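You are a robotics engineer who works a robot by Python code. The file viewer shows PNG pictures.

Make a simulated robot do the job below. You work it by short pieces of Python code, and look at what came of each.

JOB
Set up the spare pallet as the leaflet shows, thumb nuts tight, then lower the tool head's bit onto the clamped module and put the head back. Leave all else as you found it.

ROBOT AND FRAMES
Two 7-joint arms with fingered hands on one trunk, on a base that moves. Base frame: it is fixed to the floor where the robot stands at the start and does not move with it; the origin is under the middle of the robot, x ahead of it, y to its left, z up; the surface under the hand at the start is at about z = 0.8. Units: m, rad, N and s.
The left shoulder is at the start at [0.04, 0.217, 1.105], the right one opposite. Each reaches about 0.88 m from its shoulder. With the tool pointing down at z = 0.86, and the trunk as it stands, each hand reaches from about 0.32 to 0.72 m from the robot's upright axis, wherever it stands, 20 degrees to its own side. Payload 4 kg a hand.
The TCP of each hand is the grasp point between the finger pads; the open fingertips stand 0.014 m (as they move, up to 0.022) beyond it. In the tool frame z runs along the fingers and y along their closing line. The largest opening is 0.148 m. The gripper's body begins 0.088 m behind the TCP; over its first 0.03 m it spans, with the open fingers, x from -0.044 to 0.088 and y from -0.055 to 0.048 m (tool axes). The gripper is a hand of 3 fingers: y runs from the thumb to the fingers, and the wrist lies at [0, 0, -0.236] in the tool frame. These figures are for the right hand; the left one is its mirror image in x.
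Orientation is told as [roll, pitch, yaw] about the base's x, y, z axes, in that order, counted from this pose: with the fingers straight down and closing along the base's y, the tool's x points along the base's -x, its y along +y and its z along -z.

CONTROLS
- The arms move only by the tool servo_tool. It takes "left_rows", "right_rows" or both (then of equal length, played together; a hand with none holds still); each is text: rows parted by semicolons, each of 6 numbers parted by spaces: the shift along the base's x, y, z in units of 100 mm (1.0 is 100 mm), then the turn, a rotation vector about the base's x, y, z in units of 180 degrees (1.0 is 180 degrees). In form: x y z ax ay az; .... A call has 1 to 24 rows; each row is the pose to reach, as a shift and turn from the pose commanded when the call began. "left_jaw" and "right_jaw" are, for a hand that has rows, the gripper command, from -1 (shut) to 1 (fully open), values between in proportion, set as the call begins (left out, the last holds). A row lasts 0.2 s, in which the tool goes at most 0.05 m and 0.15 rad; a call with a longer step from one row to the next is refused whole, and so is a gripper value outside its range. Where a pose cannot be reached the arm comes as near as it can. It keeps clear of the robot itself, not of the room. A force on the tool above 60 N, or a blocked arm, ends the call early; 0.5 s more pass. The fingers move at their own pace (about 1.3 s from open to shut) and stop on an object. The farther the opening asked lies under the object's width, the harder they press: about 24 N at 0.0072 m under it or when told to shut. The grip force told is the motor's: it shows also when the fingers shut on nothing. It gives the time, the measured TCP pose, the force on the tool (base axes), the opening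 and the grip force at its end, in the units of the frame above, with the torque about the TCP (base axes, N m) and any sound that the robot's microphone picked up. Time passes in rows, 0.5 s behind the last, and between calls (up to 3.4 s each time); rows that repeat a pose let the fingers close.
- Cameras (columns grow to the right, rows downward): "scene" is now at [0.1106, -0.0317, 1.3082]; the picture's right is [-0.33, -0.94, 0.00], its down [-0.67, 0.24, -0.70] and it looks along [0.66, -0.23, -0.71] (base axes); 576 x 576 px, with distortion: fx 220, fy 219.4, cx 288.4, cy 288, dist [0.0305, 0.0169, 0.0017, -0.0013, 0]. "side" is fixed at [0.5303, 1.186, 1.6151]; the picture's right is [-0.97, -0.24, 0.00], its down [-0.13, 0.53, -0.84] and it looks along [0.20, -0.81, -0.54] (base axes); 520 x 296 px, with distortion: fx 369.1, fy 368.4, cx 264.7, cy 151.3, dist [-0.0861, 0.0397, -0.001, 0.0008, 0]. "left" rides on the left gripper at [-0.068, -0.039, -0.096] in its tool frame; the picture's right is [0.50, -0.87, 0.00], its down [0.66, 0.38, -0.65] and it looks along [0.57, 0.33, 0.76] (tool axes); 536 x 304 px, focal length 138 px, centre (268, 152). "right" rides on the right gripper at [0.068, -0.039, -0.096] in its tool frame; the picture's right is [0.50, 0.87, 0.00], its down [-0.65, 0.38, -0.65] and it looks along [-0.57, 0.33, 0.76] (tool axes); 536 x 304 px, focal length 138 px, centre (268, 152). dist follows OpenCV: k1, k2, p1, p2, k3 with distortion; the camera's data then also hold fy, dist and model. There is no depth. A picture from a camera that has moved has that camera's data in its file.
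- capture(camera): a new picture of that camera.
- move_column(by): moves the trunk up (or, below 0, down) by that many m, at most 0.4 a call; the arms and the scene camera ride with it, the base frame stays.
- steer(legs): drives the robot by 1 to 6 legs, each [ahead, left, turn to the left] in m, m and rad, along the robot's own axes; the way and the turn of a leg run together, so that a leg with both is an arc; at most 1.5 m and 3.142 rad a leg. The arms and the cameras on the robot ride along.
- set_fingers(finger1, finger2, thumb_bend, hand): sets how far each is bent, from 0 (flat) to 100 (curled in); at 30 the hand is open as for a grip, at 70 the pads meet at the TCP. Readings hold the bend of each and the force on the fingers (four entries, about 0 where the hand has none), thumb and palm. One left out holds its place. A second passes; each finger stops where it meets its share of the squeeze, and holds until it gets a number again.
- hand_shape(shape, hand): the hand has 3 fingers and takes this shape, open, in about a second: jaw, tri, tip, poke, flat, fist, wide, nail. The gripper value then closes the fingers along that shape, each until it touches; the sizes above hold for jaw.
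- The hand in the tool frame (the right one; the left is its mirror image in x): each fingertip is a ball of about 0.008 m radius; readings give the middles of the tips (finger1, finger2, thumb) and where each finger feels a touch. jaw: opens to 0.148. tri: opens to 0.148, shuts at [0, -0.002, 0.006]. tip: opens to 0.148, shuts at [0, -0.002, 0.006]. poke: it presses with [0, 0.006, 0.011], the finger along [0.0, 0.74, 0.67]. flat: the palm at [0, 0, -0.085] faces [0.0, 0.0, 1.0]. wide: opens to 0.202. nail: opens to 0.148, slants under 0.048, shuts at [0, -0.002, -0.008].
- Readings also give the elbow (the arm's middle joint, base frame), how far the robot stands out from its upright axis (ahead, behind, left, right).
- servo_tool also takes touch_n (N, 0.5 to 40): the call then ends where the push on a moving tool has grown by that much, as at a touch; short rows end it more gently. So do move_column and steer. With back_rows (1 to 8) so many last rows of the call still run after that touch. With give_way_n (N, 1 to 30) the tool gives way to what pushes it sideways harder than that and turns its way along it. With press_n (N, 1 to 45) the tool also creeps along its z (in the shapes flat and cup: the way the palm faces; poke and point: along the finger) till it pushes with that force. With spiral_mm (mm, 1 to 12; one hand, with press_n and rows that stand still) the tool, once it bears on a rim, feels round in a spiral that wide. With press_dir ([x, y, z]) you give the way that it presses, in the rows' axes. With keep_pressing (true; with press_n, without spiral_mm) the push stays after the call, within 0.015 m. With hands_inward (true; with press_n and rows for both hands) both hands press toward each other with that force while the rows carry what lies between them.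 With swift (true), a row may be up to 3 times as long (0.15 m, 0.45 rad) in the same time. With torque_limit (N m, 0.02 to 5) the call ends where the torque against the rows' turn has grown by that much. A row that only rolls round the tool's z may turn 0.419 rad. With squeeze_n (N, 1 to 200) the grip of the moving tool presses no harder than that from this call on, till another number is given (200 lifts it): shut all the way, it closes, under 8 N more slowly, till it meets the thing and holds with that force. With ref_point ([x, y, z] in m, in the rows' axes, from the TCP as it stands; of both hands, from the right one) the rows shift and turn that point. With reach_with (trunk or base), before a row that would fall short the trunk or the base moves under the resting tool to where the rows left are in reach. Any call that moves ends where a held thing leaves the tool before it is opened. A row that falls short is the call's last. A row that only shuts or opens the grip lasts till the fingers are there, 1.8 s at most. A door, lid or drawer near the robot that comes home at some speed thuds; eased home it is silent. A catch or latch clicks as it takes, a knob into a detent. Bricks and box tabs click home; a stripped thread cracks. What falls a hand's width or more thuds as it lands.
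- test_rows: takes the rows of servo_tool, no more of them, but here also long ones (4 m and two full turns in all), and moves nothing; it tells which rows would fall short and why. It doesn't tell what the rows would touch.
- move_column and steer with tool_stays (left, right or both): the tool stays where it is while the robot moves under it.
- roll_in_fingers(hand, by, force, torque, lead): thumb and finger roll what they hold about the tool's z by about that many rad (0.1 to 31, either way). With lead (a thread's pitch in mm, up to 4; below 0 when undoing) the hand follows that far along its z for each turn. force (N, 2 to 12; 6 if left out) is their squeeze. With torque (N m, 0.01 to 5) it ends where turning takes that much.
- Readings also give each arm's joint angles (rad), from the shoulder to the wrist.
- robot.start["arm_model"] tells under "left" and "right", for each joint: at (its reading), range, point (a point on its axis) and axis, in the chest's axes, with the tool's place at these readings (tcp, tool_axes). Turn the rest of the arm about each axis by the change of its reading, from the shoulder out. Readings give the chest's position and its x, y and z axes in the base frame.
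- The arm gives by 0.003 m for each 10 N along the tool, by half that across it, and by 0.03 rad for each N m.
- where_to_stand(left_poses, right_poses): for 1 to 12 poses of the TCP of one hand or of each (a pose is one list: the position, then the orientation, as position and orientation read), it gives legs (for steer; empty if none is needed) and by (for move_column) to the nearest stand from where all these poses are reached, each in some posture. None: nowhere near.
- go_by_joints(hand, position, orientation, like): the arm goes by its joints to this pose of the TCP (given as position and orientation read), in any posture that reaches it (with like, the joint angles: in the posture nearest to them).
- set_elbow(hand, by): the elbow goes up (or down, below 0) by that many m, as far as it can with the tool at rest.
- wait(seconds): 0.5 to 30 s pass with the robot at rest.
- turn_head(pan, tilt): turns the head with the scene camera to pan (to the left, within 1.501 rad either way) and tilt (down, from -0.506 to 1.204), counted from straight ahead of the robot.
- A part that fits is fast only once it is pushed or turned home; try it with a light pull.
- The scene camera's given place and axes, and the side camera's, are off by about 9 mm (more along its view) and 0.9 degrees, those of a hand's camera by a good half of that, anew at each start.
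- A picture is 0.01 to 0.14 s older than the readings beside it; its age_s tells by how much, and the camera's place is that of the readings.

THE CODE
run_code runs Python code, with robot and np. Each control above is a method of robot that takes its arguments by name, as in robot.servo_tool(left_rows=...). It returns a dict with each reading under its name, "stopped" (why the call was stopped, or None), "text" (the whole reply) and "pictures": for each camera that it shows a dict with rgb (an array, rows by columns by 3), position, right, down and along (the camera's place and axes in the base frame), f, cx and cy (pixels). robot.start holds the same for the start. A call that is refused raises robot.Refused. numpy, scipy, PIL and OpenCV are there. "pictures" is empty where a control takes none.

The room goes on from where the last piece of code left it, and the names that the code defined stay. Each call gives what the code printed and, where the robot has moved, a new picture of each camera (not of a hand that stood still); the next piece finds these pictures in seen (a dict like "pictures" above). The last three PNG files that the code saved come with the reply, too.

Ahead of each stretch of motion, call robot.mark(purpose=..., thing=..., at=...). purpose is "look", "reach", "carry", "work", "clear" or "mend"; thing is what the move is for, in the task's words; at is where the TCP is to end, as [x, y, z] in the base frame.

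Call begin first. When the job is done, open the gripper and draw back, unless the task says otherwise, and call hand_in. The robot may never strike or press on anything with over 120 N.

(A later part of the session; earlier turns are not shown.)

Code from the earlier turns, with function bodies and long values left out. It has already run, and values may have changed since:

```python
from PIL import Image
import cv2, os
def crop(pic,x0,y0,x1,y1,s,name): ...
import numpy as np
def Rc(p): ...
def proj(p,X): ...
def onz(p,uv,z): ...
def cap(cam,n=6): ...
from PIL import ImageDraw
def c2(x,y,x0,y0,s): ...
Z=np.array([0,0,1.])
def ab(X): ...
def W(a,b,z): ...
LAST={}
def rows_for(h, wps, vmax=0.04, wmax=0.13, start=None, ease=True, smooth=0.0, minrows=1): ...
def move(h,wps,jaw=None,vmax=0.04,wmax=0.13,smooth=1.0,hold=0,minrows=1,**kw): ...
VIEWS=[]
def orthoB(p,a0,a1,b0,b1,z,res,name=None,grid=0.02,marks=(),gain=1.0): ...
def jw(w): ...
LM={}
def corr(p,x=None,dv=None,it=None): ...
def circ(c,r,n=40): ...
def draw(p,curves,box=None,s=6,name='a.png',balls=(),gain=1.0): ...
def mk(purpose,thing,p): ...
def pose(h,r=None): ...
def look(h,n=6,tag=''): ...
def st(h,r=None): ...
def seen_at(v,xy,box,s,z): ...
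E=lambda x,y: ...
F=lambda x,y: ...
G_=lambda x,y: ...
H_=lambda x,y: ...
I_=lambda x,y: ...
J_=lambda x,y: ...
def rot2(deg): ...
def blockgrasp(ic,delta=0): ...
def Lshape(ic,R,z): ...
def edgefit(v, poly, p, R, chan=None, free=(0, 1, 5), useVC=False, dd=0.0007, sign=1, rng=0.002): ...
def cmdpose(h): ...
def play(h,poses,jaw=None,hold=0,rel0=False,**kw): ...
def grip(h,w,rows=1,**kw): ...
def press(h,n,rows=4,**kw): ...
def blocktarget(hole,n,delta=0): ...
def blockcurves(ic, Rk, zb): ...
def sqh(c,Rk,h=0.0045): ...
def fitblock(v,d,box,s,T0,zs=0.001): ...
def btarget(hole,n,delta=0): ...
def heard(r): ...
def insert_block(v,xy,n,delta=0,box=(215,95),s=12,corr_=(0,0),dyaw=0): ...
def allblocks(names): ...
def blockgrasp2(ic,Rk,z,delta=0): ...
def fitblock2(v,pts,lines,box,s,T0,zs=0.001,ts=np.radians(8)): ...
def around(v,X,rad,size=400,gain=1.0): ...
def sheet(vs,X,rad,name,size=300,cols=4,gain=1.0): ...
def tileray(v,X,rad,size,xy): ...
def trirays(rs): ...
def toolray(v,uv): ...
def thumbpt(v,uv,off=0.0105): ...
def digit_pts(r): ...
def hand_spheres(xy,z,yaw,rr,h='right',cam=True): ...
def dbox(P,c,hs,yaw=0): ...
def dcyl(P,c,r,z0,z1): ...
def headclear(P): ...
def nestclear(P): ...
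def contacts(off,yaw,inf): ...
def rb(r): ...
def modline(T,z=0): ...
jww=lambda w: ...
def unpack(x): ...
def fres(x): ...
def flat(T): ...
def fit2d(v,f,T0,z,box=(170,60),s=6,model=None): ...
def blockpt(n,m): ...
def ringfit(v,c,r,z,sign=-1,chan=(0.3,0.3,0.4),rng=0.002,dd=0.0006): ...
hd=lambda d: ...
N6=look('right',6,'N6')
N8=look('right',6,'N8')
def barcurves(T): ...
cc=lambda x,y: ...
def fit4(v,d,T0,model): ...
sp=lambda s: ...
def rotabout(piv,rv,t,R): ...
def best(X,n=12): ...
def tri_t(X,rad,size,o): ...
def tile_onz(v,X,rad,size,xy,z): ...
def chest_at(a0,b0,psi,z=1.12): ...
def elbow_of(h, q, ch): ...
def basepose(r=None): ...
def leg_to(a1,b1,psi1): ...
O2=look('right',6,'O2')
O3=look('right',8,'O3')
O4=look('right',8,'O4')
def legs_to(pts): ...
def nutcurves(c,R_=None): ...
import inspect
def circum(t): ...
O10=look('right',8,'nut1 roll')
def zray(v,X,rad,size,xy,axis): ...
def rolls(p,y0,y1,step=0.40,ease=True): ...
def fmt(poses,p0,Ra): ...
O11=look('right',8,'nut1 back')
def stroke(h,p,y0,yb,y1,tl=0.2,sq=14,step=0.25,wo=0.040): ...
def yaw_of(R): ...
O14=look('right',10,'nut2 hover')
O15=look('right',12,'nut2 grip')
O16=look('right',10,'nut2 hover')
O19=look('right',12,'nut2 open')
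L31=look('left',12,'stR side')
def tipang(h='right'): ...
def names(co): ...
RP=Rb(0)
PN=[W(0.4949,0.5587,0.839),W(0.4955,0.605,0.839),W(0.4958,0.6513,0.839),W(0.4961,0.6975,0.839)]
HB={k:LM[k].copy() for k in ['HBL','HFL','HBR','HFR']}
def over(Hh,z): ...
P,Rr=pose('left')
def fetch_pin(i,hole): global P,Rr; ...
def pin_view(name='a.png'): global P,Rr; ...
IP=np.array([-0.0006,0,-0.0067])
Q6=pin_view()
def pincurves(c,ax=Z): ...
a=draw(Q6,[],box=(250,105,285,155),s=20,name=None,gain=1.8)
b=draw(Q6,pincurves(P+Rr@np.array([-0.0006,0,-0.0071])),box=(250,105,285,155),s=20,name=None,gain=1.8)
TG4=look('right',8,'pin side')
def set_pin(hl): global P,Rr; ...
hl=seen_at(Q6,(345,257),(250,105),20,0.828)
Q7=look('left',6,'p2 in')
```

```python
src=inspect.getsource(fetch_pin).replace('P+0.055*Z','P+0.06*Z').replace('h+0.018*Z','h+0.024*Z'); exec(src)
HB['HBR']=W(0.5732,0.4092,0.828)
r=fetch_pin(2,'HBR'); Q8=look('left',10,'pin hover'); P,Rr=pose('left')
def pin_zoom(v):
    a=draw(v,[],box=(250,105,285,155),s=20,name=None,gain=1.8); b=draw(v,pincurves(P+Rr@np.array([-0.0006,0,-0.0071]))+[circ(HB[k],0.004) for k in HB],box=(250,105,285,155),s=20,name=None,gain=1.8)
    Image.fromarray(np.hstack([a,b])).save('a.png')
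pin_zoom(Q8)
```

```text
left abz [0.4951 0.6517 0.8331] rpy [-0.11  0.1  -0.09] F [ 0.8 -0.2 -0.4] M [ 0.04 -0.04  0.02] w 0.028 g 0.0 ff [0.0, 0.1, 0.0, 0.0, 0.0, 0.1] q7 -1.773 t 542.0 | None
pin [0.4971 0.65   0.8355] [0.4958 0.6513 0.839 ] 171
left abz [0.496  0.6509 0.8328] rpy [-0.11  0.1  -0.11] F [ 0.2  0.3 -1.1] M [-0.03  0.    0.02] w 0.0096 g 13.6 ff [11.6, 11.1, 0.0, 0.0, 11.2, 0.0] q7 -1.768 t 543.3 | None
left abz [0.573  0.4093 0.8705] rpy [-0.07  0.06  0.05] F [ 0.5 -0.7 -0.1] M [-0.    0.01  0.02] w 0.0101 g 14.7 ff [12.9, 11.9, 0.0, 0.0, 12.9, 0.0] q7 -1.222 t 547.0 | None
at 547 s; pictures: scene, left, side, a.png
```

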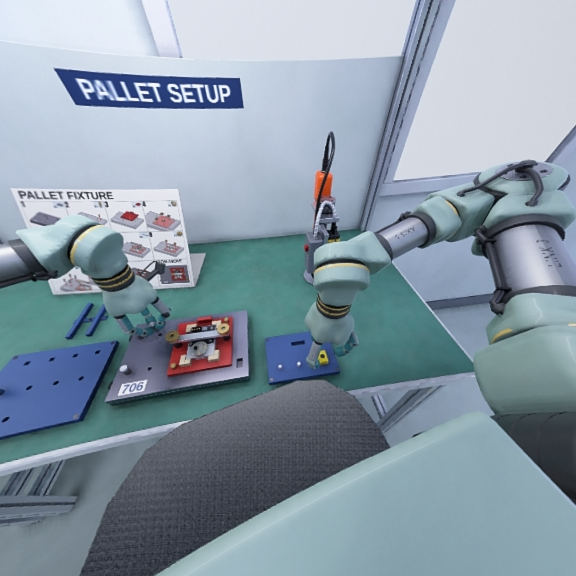

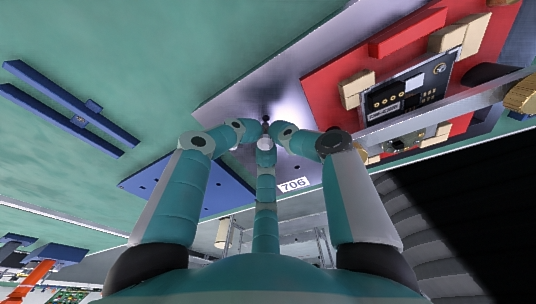

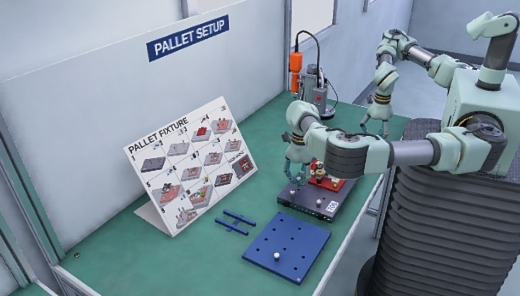

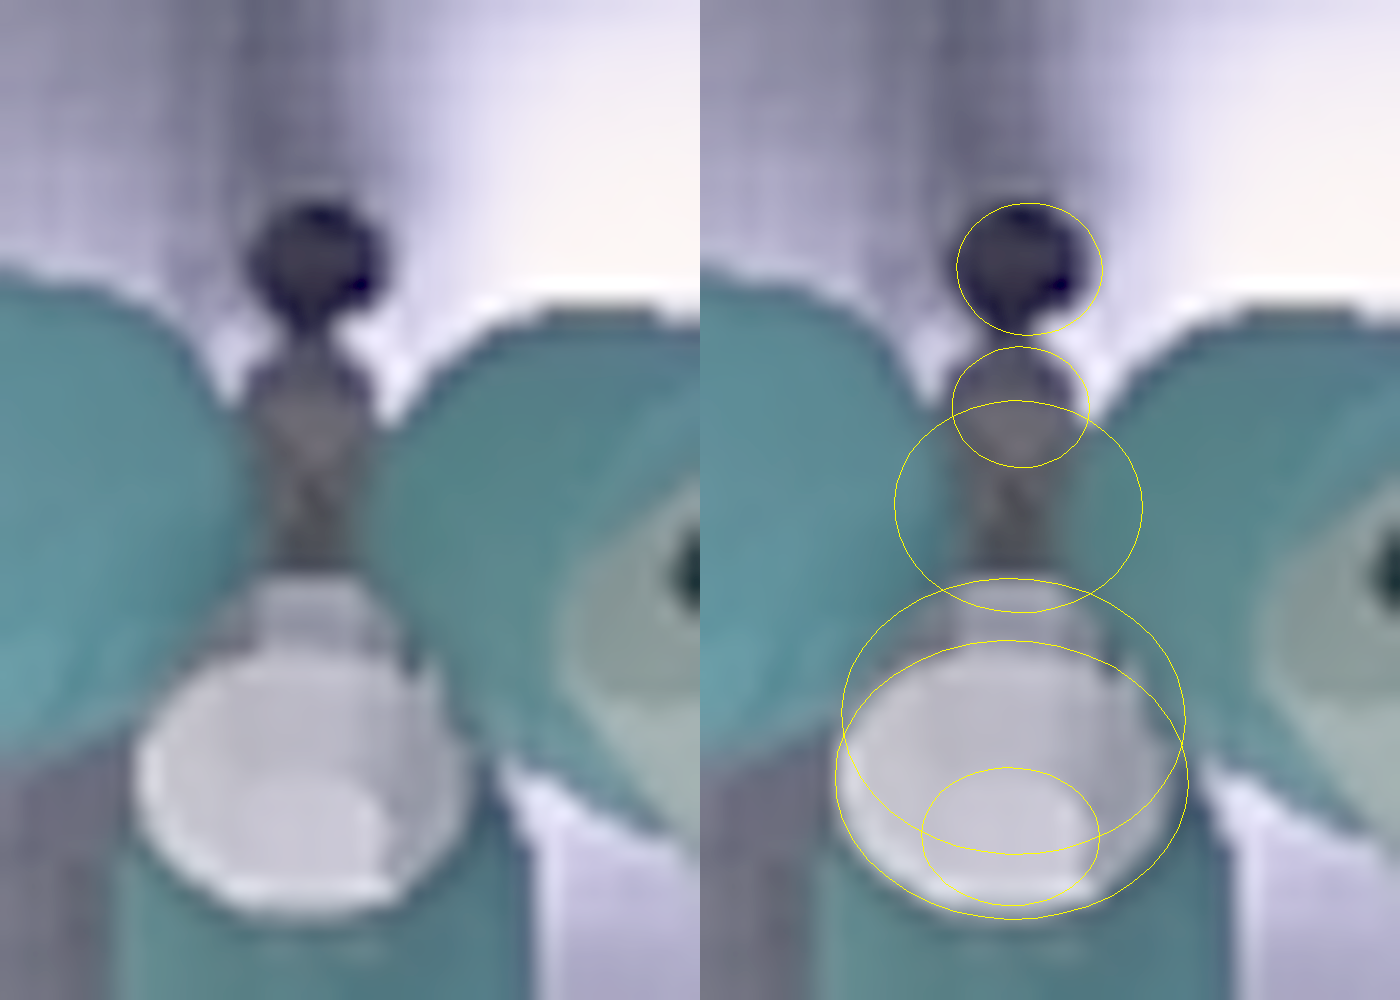

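```python
hl=seen_at(Q8,(327,268),(250,105),20,0.828); print(ab(hl))
r=set_pin(hl); Q9=look('left',6,'p3 in'); crop(Q9,240,110,295,165,13,'a.png');
```

```text
[0.5734 0.4092 0.828 ]
left abz [0.5721 0.4089 0.8502] rpy [-0.14  0.16  0.18] F [-0.9  0.1  1. ] M [ 0.02 -0.03  0.03] w 0.0108 g 16.5 ff [14.2, 13.5, 0.0, 0.0, 14.7, 0.0] q7 -1.204 t 549.4 | stopped in row 3 (left hand): the force on the tool changed by as much as was asked; the commanded pose now lies on the row's line, as far along as the tool got
left abz [0.5729 0.4088 0.8439] rpy [ 0.12 -0.29 -0.02] F [-2.9  1.6 17.9] M [ 0.    0.   -0.02] w 0.0114 g 16.0 ff [16.7, 17.9, 0.0, 0.0, 16.9, 0.0] q7 -1.197 t 550.8 | None
  >> heard: snap
at 551 s; pictures: scene, left, side, a.png
```

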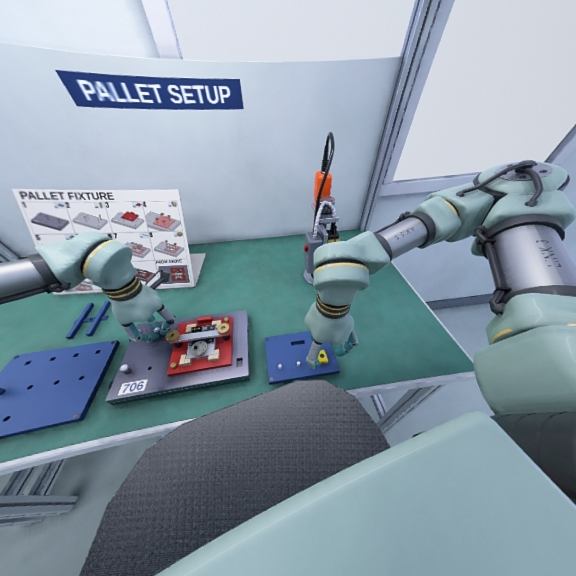

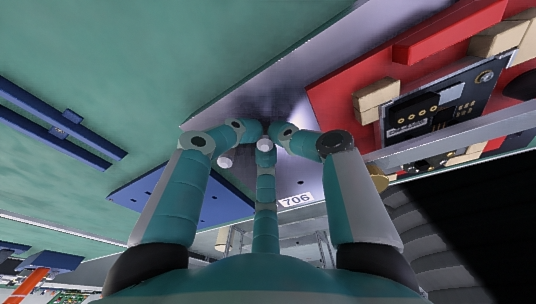

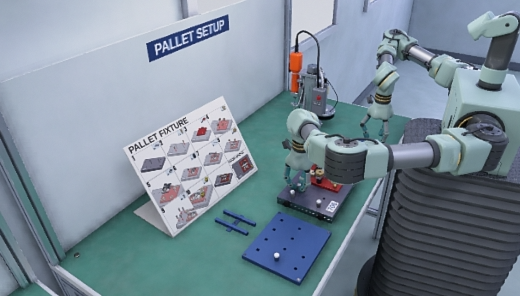

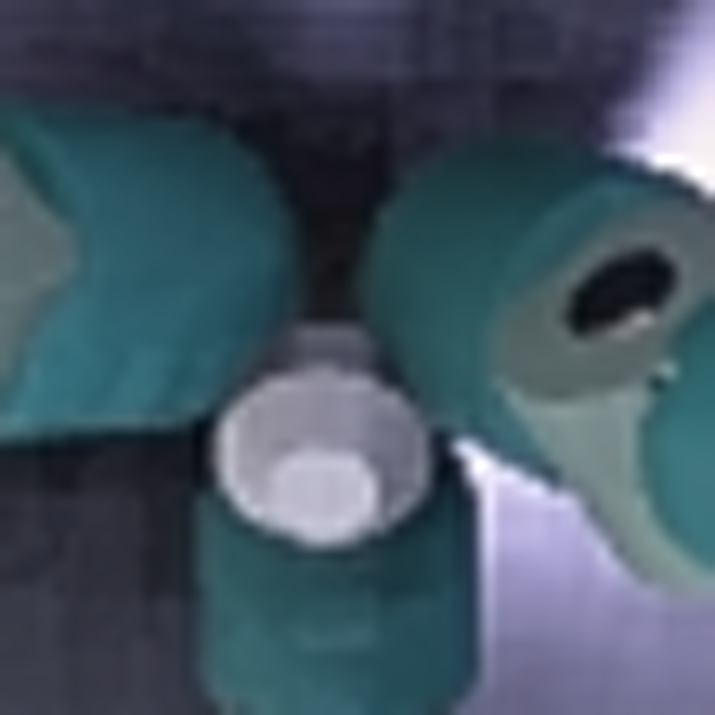

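```python
PN[3]=W(0.4965,0.697,0.839)
r=fetch_pin(3,'HFR'); Q10=look('left',10,'pin hover'); P,Rr=pose('left'); pin_zoom(Q10)
```

```text
left abz [0.4954 0.6975 0.8322] rpy [ 0.05  0.07 -0.01] F [-0.4 -0.  -0.3] M [-0.01 -0.01  0.  ] w 0.0263 g 0.2 ff [0.0, 0.0, 0.0, 0.0, 0.1, 0.0] q7 -1.918 t 554.8 | None
pin [0.4976 0.6957 0.8355] [0.4965 0.697  0.839 ] 164
left abz [0.4961 0.6968 0.8323] rpy [ 0.04  0.08 -0.02] F [-0.4  0.8  0.1] M [0.03 0.01 0.03] w 0.0096 g 16.0 ff [13.9, 13.1, 0.0, 0.1, 13.3, 0.0] q7 -1.913 t 556.2 | None
left abz [0.4807 0.4091 0.8707] rpy [-0.04  0.11  0.  ] F [-0.  -0.2  0.5] M [-0.03  0.01  0.02] w 0.0097 g 15.8 ff [14.7, 13.3, 0.0, 0.0, 14.1, 0.1] q7 -1.0 t 559.6 | None
at 560 s; pictures: scene, left, side, a.png
```

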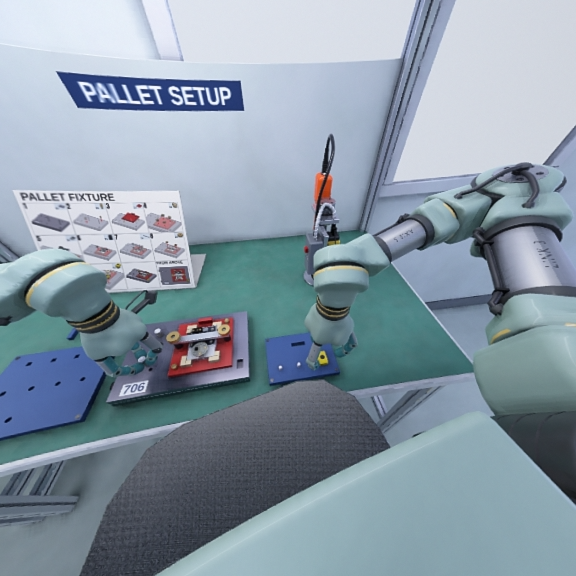

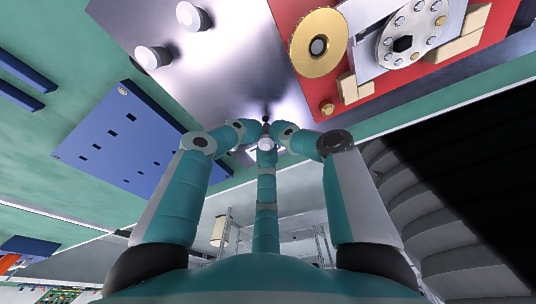

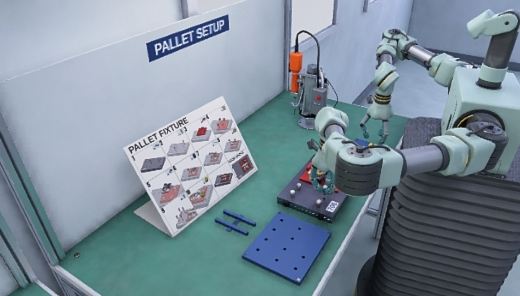

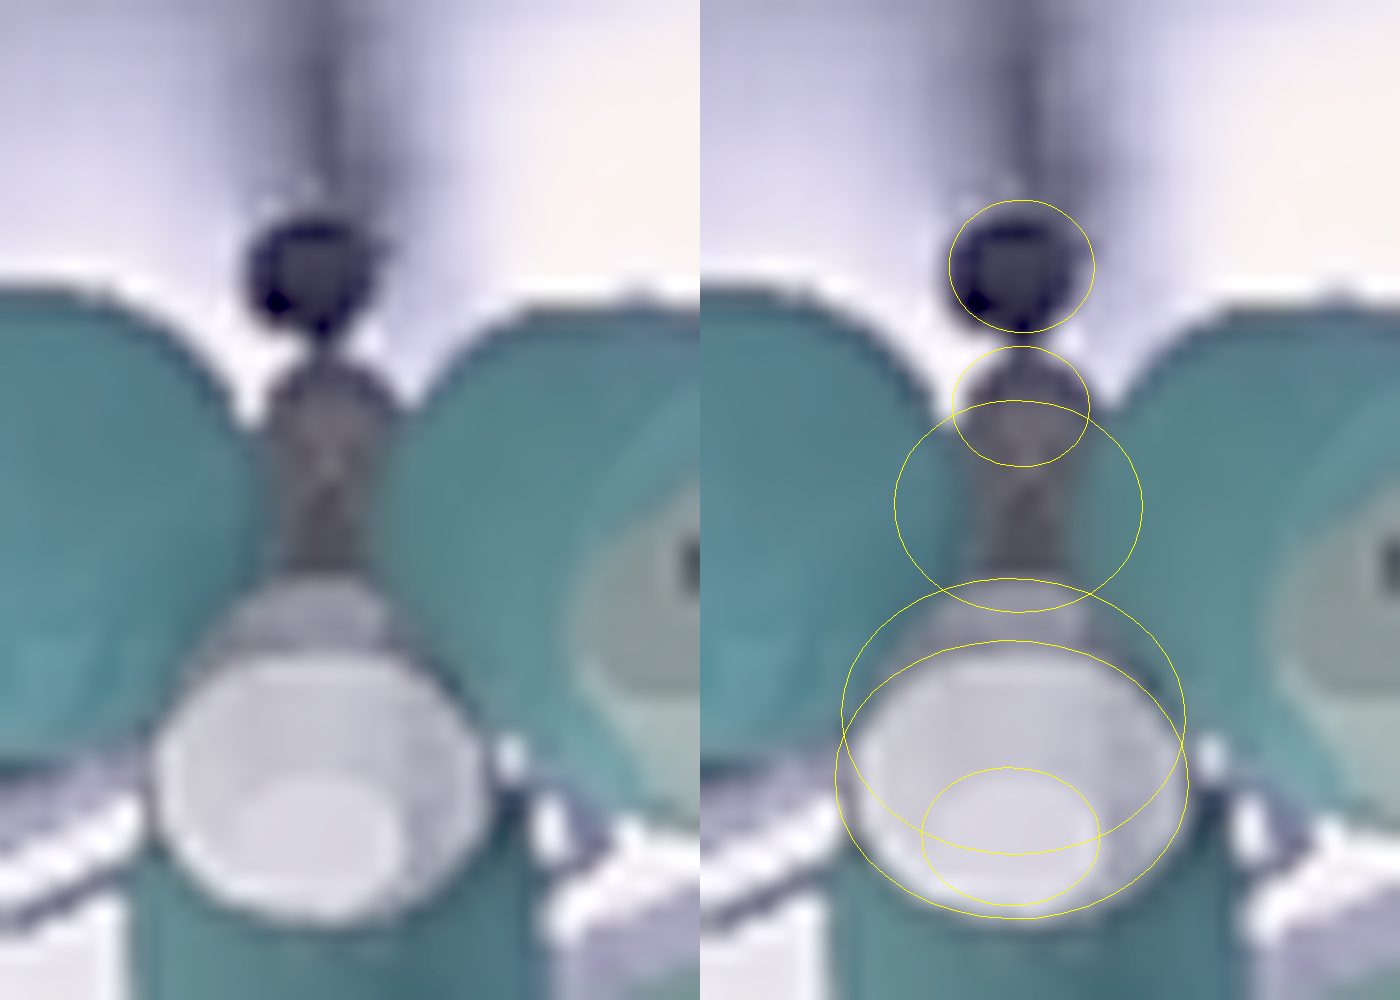

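```python
hl=seen_at(Q10,(300,269),(250,105),20,0.828); print(ab(hl))
r=set_pin(hl); Q11=look('left',6,'p4 in'); crop(Q11,240,110,295,165,13,'a.png')
TG5=look('right',12,'tag hover'); 
I=orthoB if False else None
```

```text
[0.4818 0.4104 0.828 ]
left abz [0.4817 0.41   0.8504] rpy [-0.11  0.06 -0.14] F [-1.1  0.2  6.1] M [ 0.03  0.04 -0.02] w 0.0109 g 15.9 ff [15.4, 15.5, 0.0, 0.1, 15.3, 0.0] q7 -0.99 t 562.0 | None
left abz [0.4812 0.4099 0.8429] rpy [-0.17 -0.17 -0.04] F [-2.7  2.  18.1] M [ 0.02 -0.   -0.05] w 0.0128 g 16.2 ff [18.1, 19.0, 0.1, 0.0, 16.8, 0.1] q7 -0.983 t 563.8 | None
  >> heard: snap
at 564 s; pictures: scene, left, side, a.png
```

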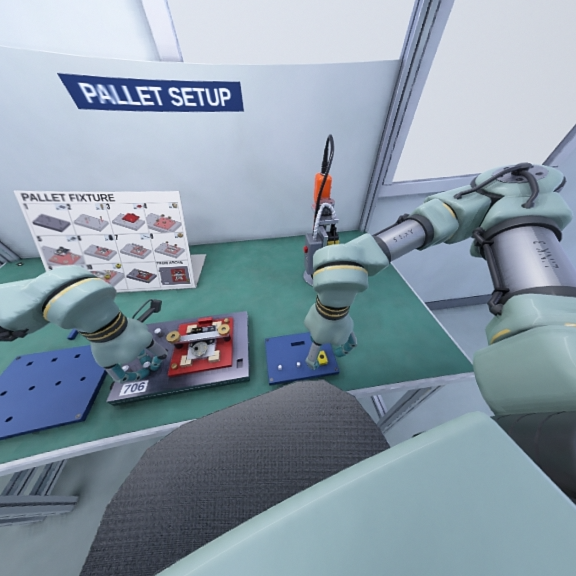

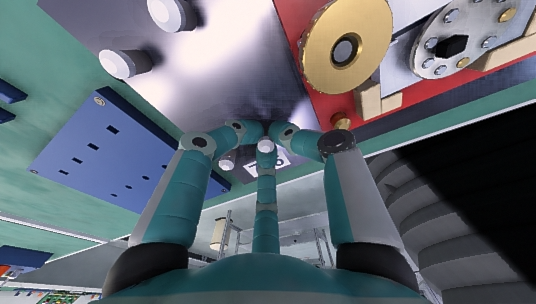

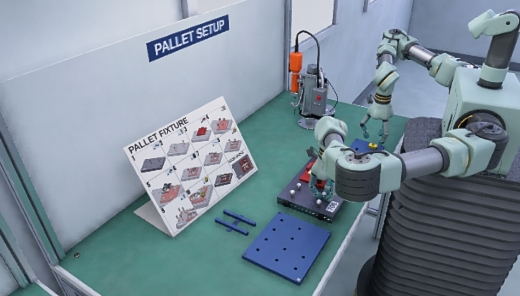

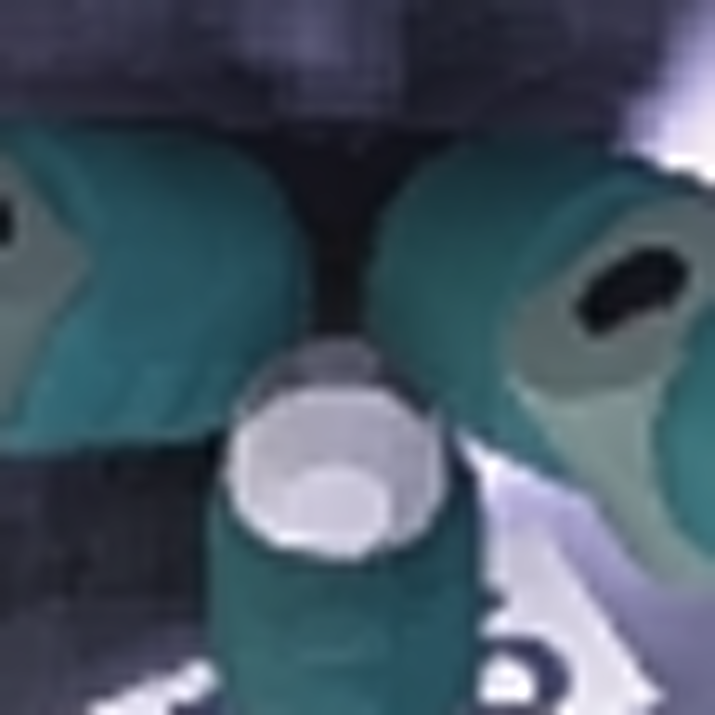

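```python
c5=corr(TG5,None,np.zeros(6))
a=orthoB(c5,0.411,0.471,-0.023,0.037,0.8275,0.0001,grid=0.01); b=orthoB(corr(N6),0.411,0.471,-0.023,0.037,0.8275,0.0001,grid=0.01)
Image.fromarray(np.hstack([a,b])).save('a.png')
vs=[O10,VIEWS[-0] if False else O19]
ims=[orthoB(corr(v,None,np.zeros(6)),0.427,0.487,0.176,0.236,0.828,0.0001,grid=0.01,gain=1.5) for v in vs]
Image.fromarray(np.hstack(ims)).save('b.png')
print(ab(TG5['position']),ab(N6['position']),ab(N8['position']),ab(O16['position']))
Xt=LM['tag']-0.005*Z
sheet([('N8',N8),('O16',O16)],Xt,0.025,'c.png',size=700,cols=2,gain=1.2)
```

```text
[ 0.4899 -0.045   0.9678] [ 0.4874 -0.0031  0.9536] [0.5825 0.1808 1.0063] [0.5913 0.1963 1.0022]
at 564 s; pictures: a.png, b.png, c.png
```

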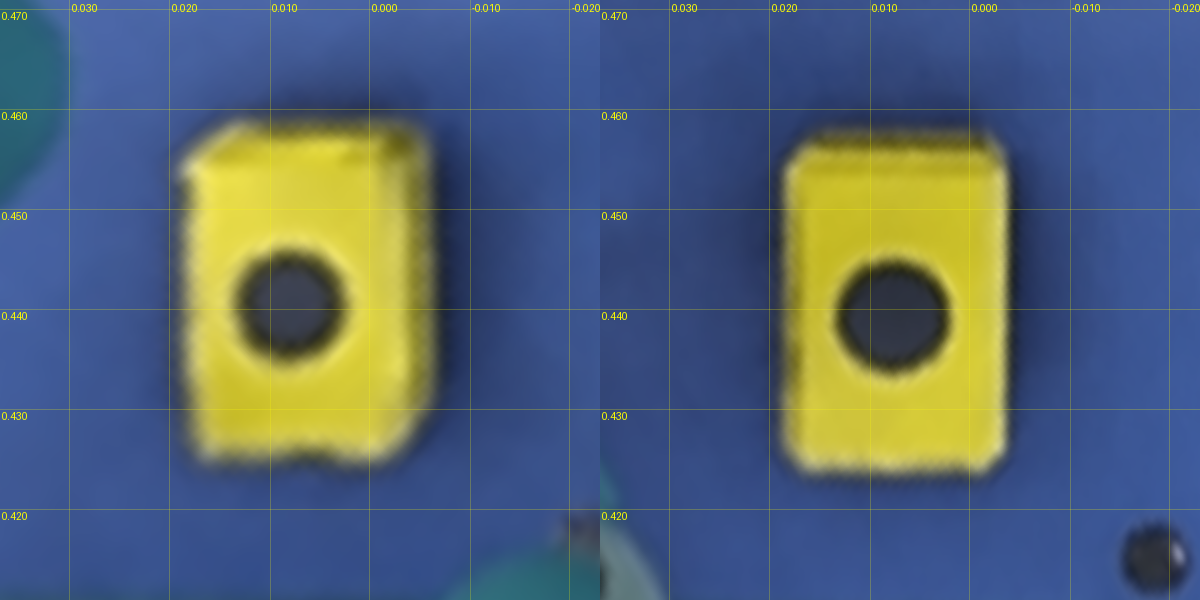

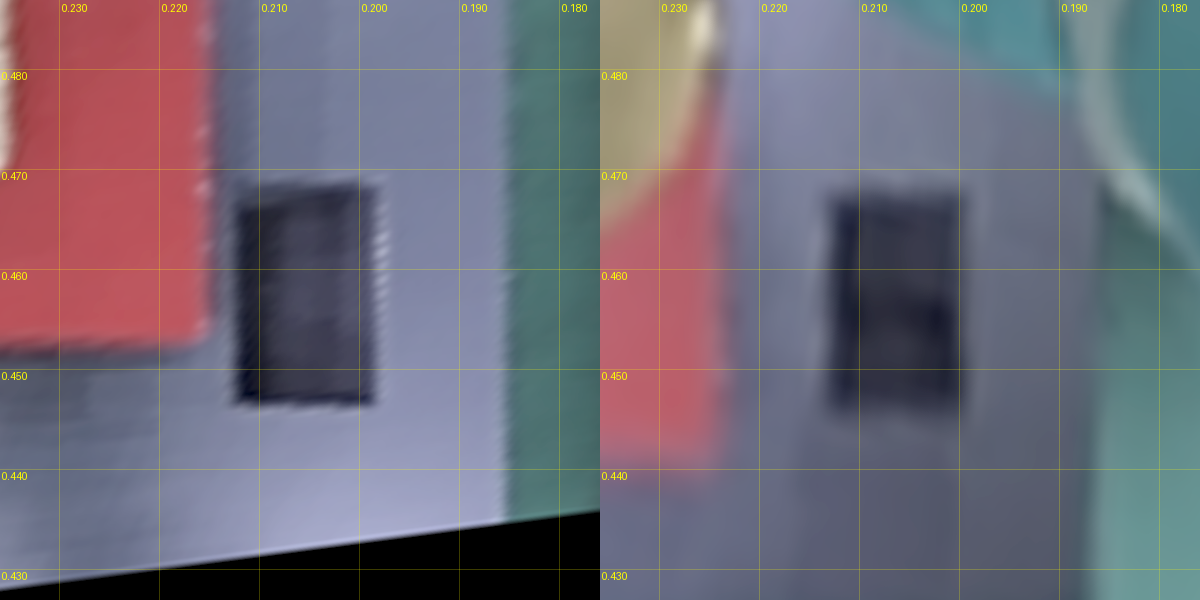

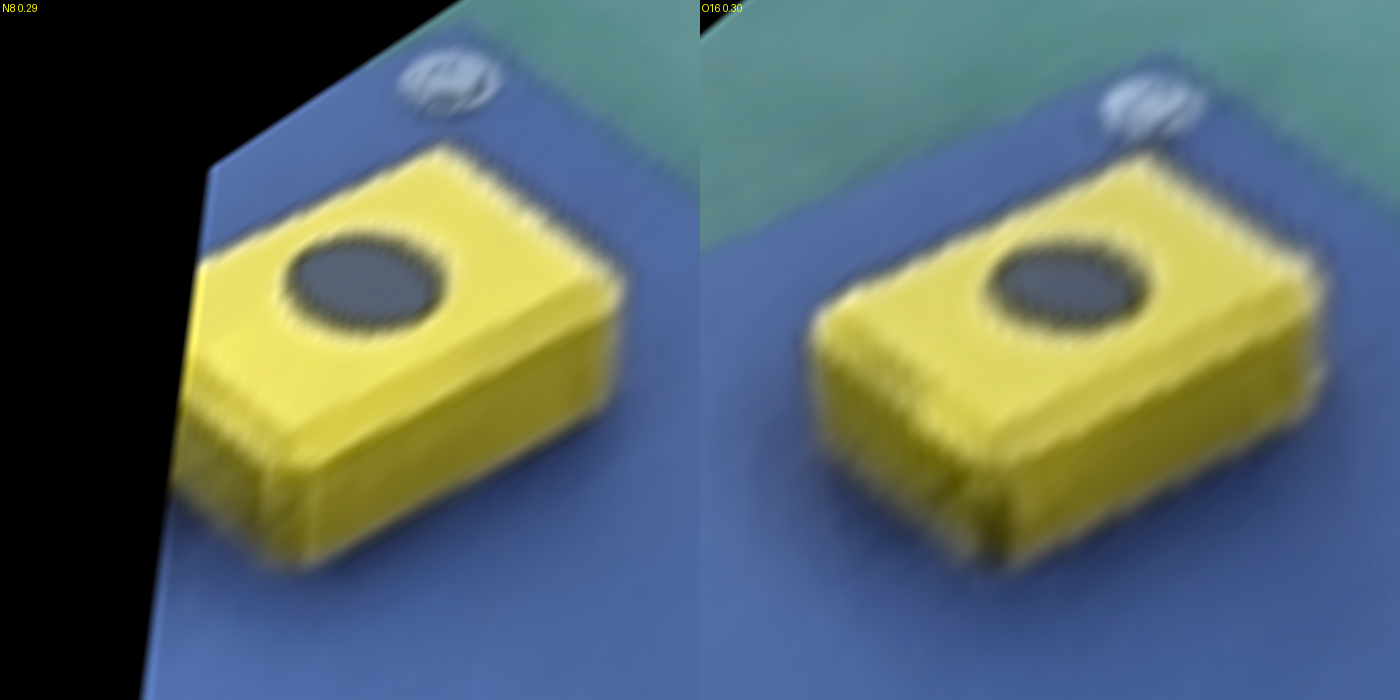

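```python
Xh=W(0.77,-0.07,0.87)
cands=[]
for i,v in enumerate(VIEWS):
    q_=corr(v); d=(Xh-q_['position'])@Rc(q_)[2]
    if d>0.02:
        u=proj(q_,Xh)[0]
        if 0<u[0]<536 and 0<u[1]<304: cands.append((i,v['hand'],v['tag'],round(float(np.linalg.norm(Xh-q_['position'])),2),ab(q_['position']).round(2).tolist()))
for c in cands:
    if c[3]<0.5: print(c)
sheet([('O14',O14),('O15',O15),('O4',O4),('O3',O3),('O2',O2),('O11',O11)],Xh,0.14,'a.png',size=600,cols=3,gain=1.3)
```

```text
(2, 'right', 'start', 0.47, [0.41, -0.3, 1.05])
(3, 'right', 'stand A', 0.43, [0.38, -0.07, 1.05])
(39, 'right', 'module wait', 0.3, [0.5, 0.0, 0.98])
(65, 'right', 'M2', 0.29, [0.5, 0.0, 0.98])
(66, 'right', 'M3', 0.24, [0.54, -0.09, 0.95])
(67, 'right', 'M4', 0.24, [0.54, -0.09, 0.91])
(68, 'right', 'M5', 0.3, [0.52, 0.08, 0.92])
(133, 'right', 'nut2 hover', 0.25, [0.77, -0.31, 0.94])
(134, 'right', 'nut2 grip', 0.24, [0.77, -0.3, 0.91])
at 564 s; pictures: a.png
```

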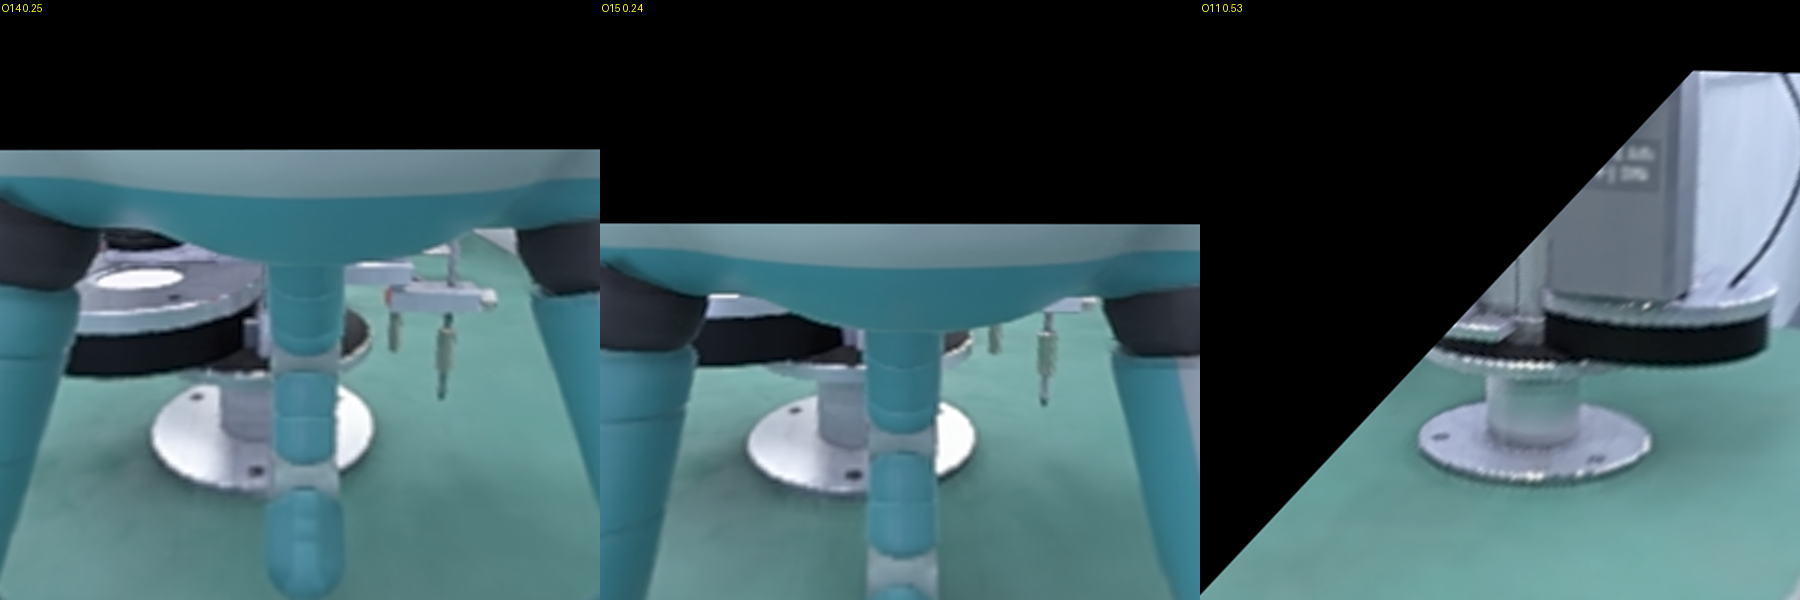

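```python
def around2(v,X,rad,size,gain=1.0,up=Z):
    q_=corr(v) if 'hand' in v else v
    d=X-q_['position']; D=np.linalg.norm(d); d=d/D; rt=np.cross(d,up); rt/=np.linalg.norm(rt); dn=np.cross(d,rt)
    s=(np.arange(size)+.5)/size*2-1; PX=X+rad*(s[None,:,None]*rt+s[:,None,None]*dn)
    F=PX.reshape(-1,3); uv=proj(q_,F).astype(np.float32); uv[((F-q_['position'])@Rc(q_)[2])<0.003]=-10
    im=cv2.remap(v['rgb'],uv[:,0].reshape(size,size),uv[:,1].reshape(size,size),cv2.INTER_CUBIC)
    return np.uint8(255*np.clip(im/255.,0,1)**(1/gain))
Xh=W(0.78,-0.07,0.87)
def sheet2(vs,X,rad,name,size=600,cols=3,gain=1.2):
    ims=[]
    for n,v in vs:
        I=Image.fromarray(around2(v,X,rad,size,gain)); ImageDraw.Draw(I).text((2,2),str(n)+' %s'%ab(v['position']).round(2),fill=(255,255,0)); ims.append(np.array(I))
    while len(ims)%cols: ims.append(np.zeros((size,size,3),np.uint8))
    Image.fromarray(np.vstack([np.hstack(ims[i:i+cols]) for i in range(0,len(ims),cols)])).save(name)
sheet2([('O2',O2),('O3',O3),('O4',O4),('M3',VIEWS[66]),('M4',VIEWS[67]),('M5',VIEWS[68])],Xh,0.12,'a.png',size=520)
SDn=cap('side',16); SCn=cap('scene',16)
sheet2([('side',SDn),('scene',SCn),('start',VIEWS[2]),('A',VIEWS[3])],W(0.76,-0.07,0.98),0.22,'b.png',size=700,cols=2)
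```

```text
at 564 s; pictures: a.png, b.png
```

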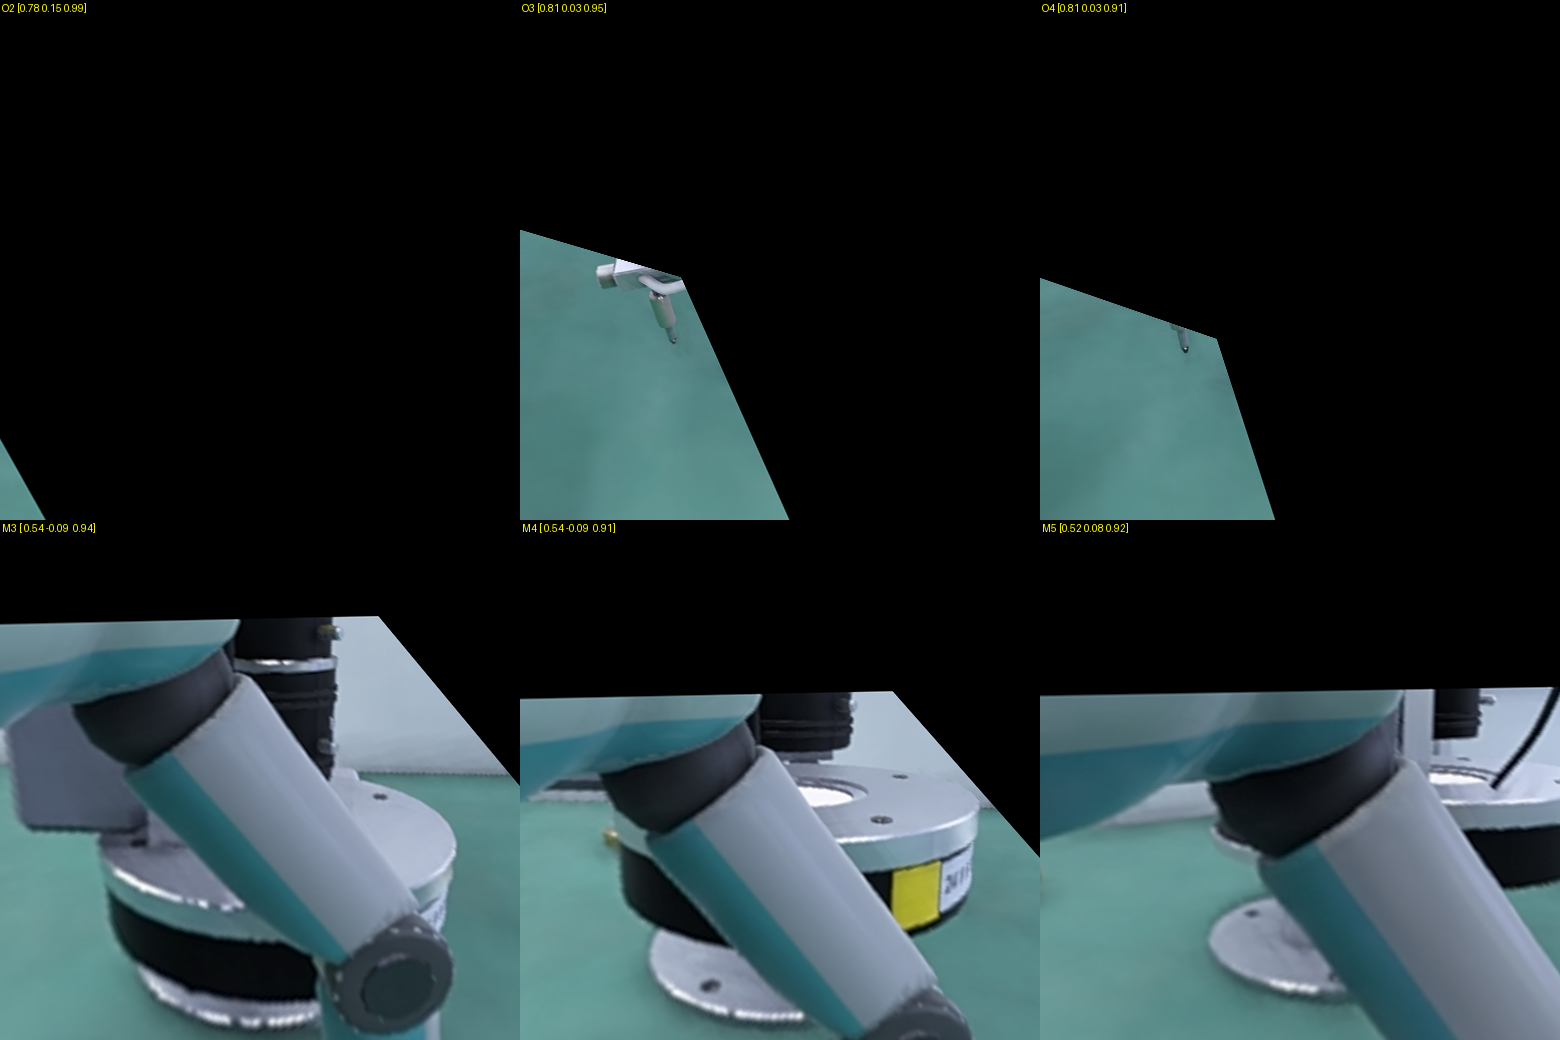

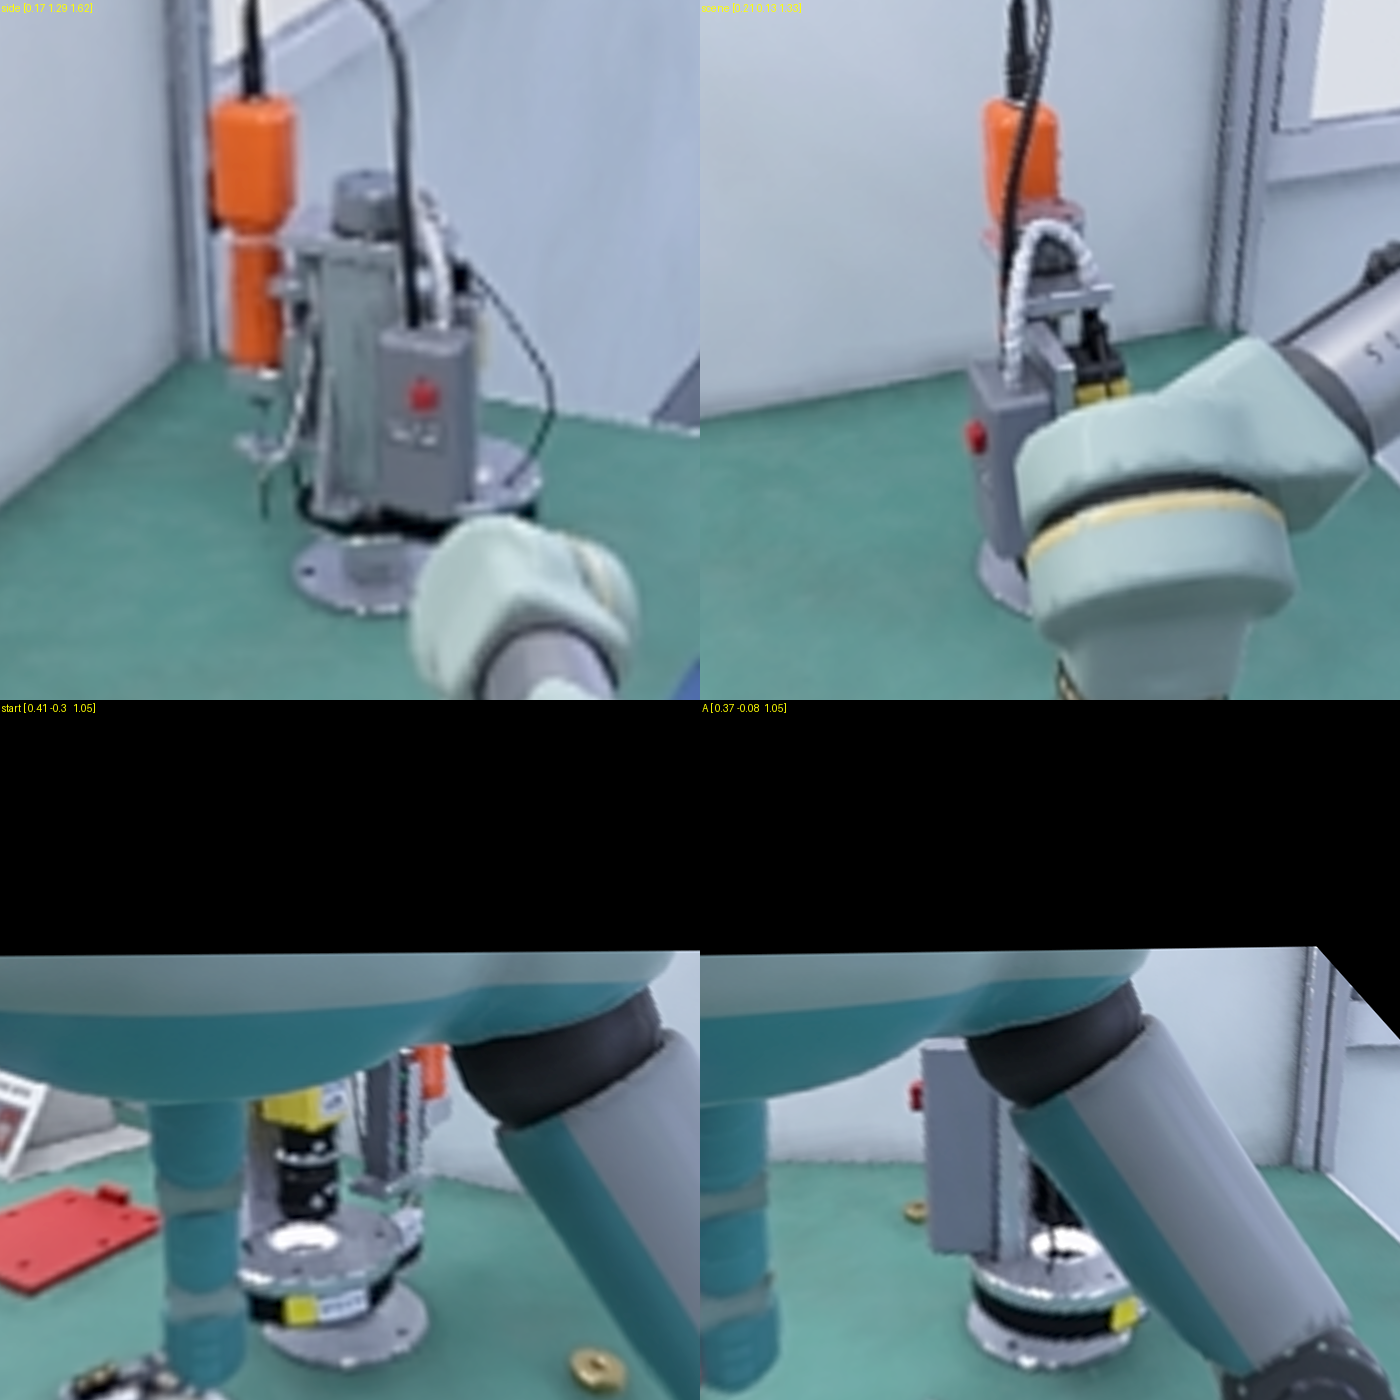

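```python
def rayof(v,uv):
    q_=corr(v) if 'hand' in v else v
    X_=onz(q_,np.array(uv,float),q_['position'][2]-0.1)[0]; e=X_-q_['position']; return q_['position'],e/np.linalg.norm(e)
def tri_r(rs):
    A=np.zeros((3,3)); b=np.zeros(3)
    for o_,e in rs: M_=np.eye(3)-np.outer(e,e); A+=M_; b+=M_@o_
    Y=np.linalg.solve(A,b); print(ab(Y),[float(round(np.linalg.norm(np.cross(Y-o_,e))*1000,1)) for o_,e in rs]); return Y
r3=tileray(O3,Xh,0.12,520,(674,344)); r4=tileray(O4,Xh,0.12,520,(1186,353))
BIT=tri_r([rayof(O14,c2(281,250,190,170,7)),rayof(O15,c2(246,377,190,170,7)),r3,r4])
print('nozzle'); NOZ=tri_r([rayof(O14,c2(362,352,190,170,7)),rayof(O15,c2(336,507,190,170,7))])
for n,xy in [('sleeve bottom',(268,312)),('sleeve top',(249,403)),('block bottom',(240,450))]:
    o,e=rayof(O14,c2(*xy,190,170,7)); t=((BIT-o)[:2]@e[:2])/(e[:2]@e[:2]); print(n,ab(o+t*e))
sheet2([('O14',O14),('O15',O15),('O11',O11),('O10',O10),('O3',O3),('L31',L31)],W(0.78,-0.07,0.86),0.10,'a.png',size=600,cols=3,gain=1.4)
```

```text
[ 0.8368 -0.0792  0.822 ] [0.8, 0.7, 0.7, 0.5]
nozzle
[ 0.8145 -0.0715  0.8443] [0.3, 0.3]
sleeve bottom [ 0.8369 -0.0792  0.8383]
sleeve top [ 0.8367 -0.0792  0.8585]
block bottom [ 0.8365 -0.0791  0.8678]
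at 564 s; pictures: a.png
```

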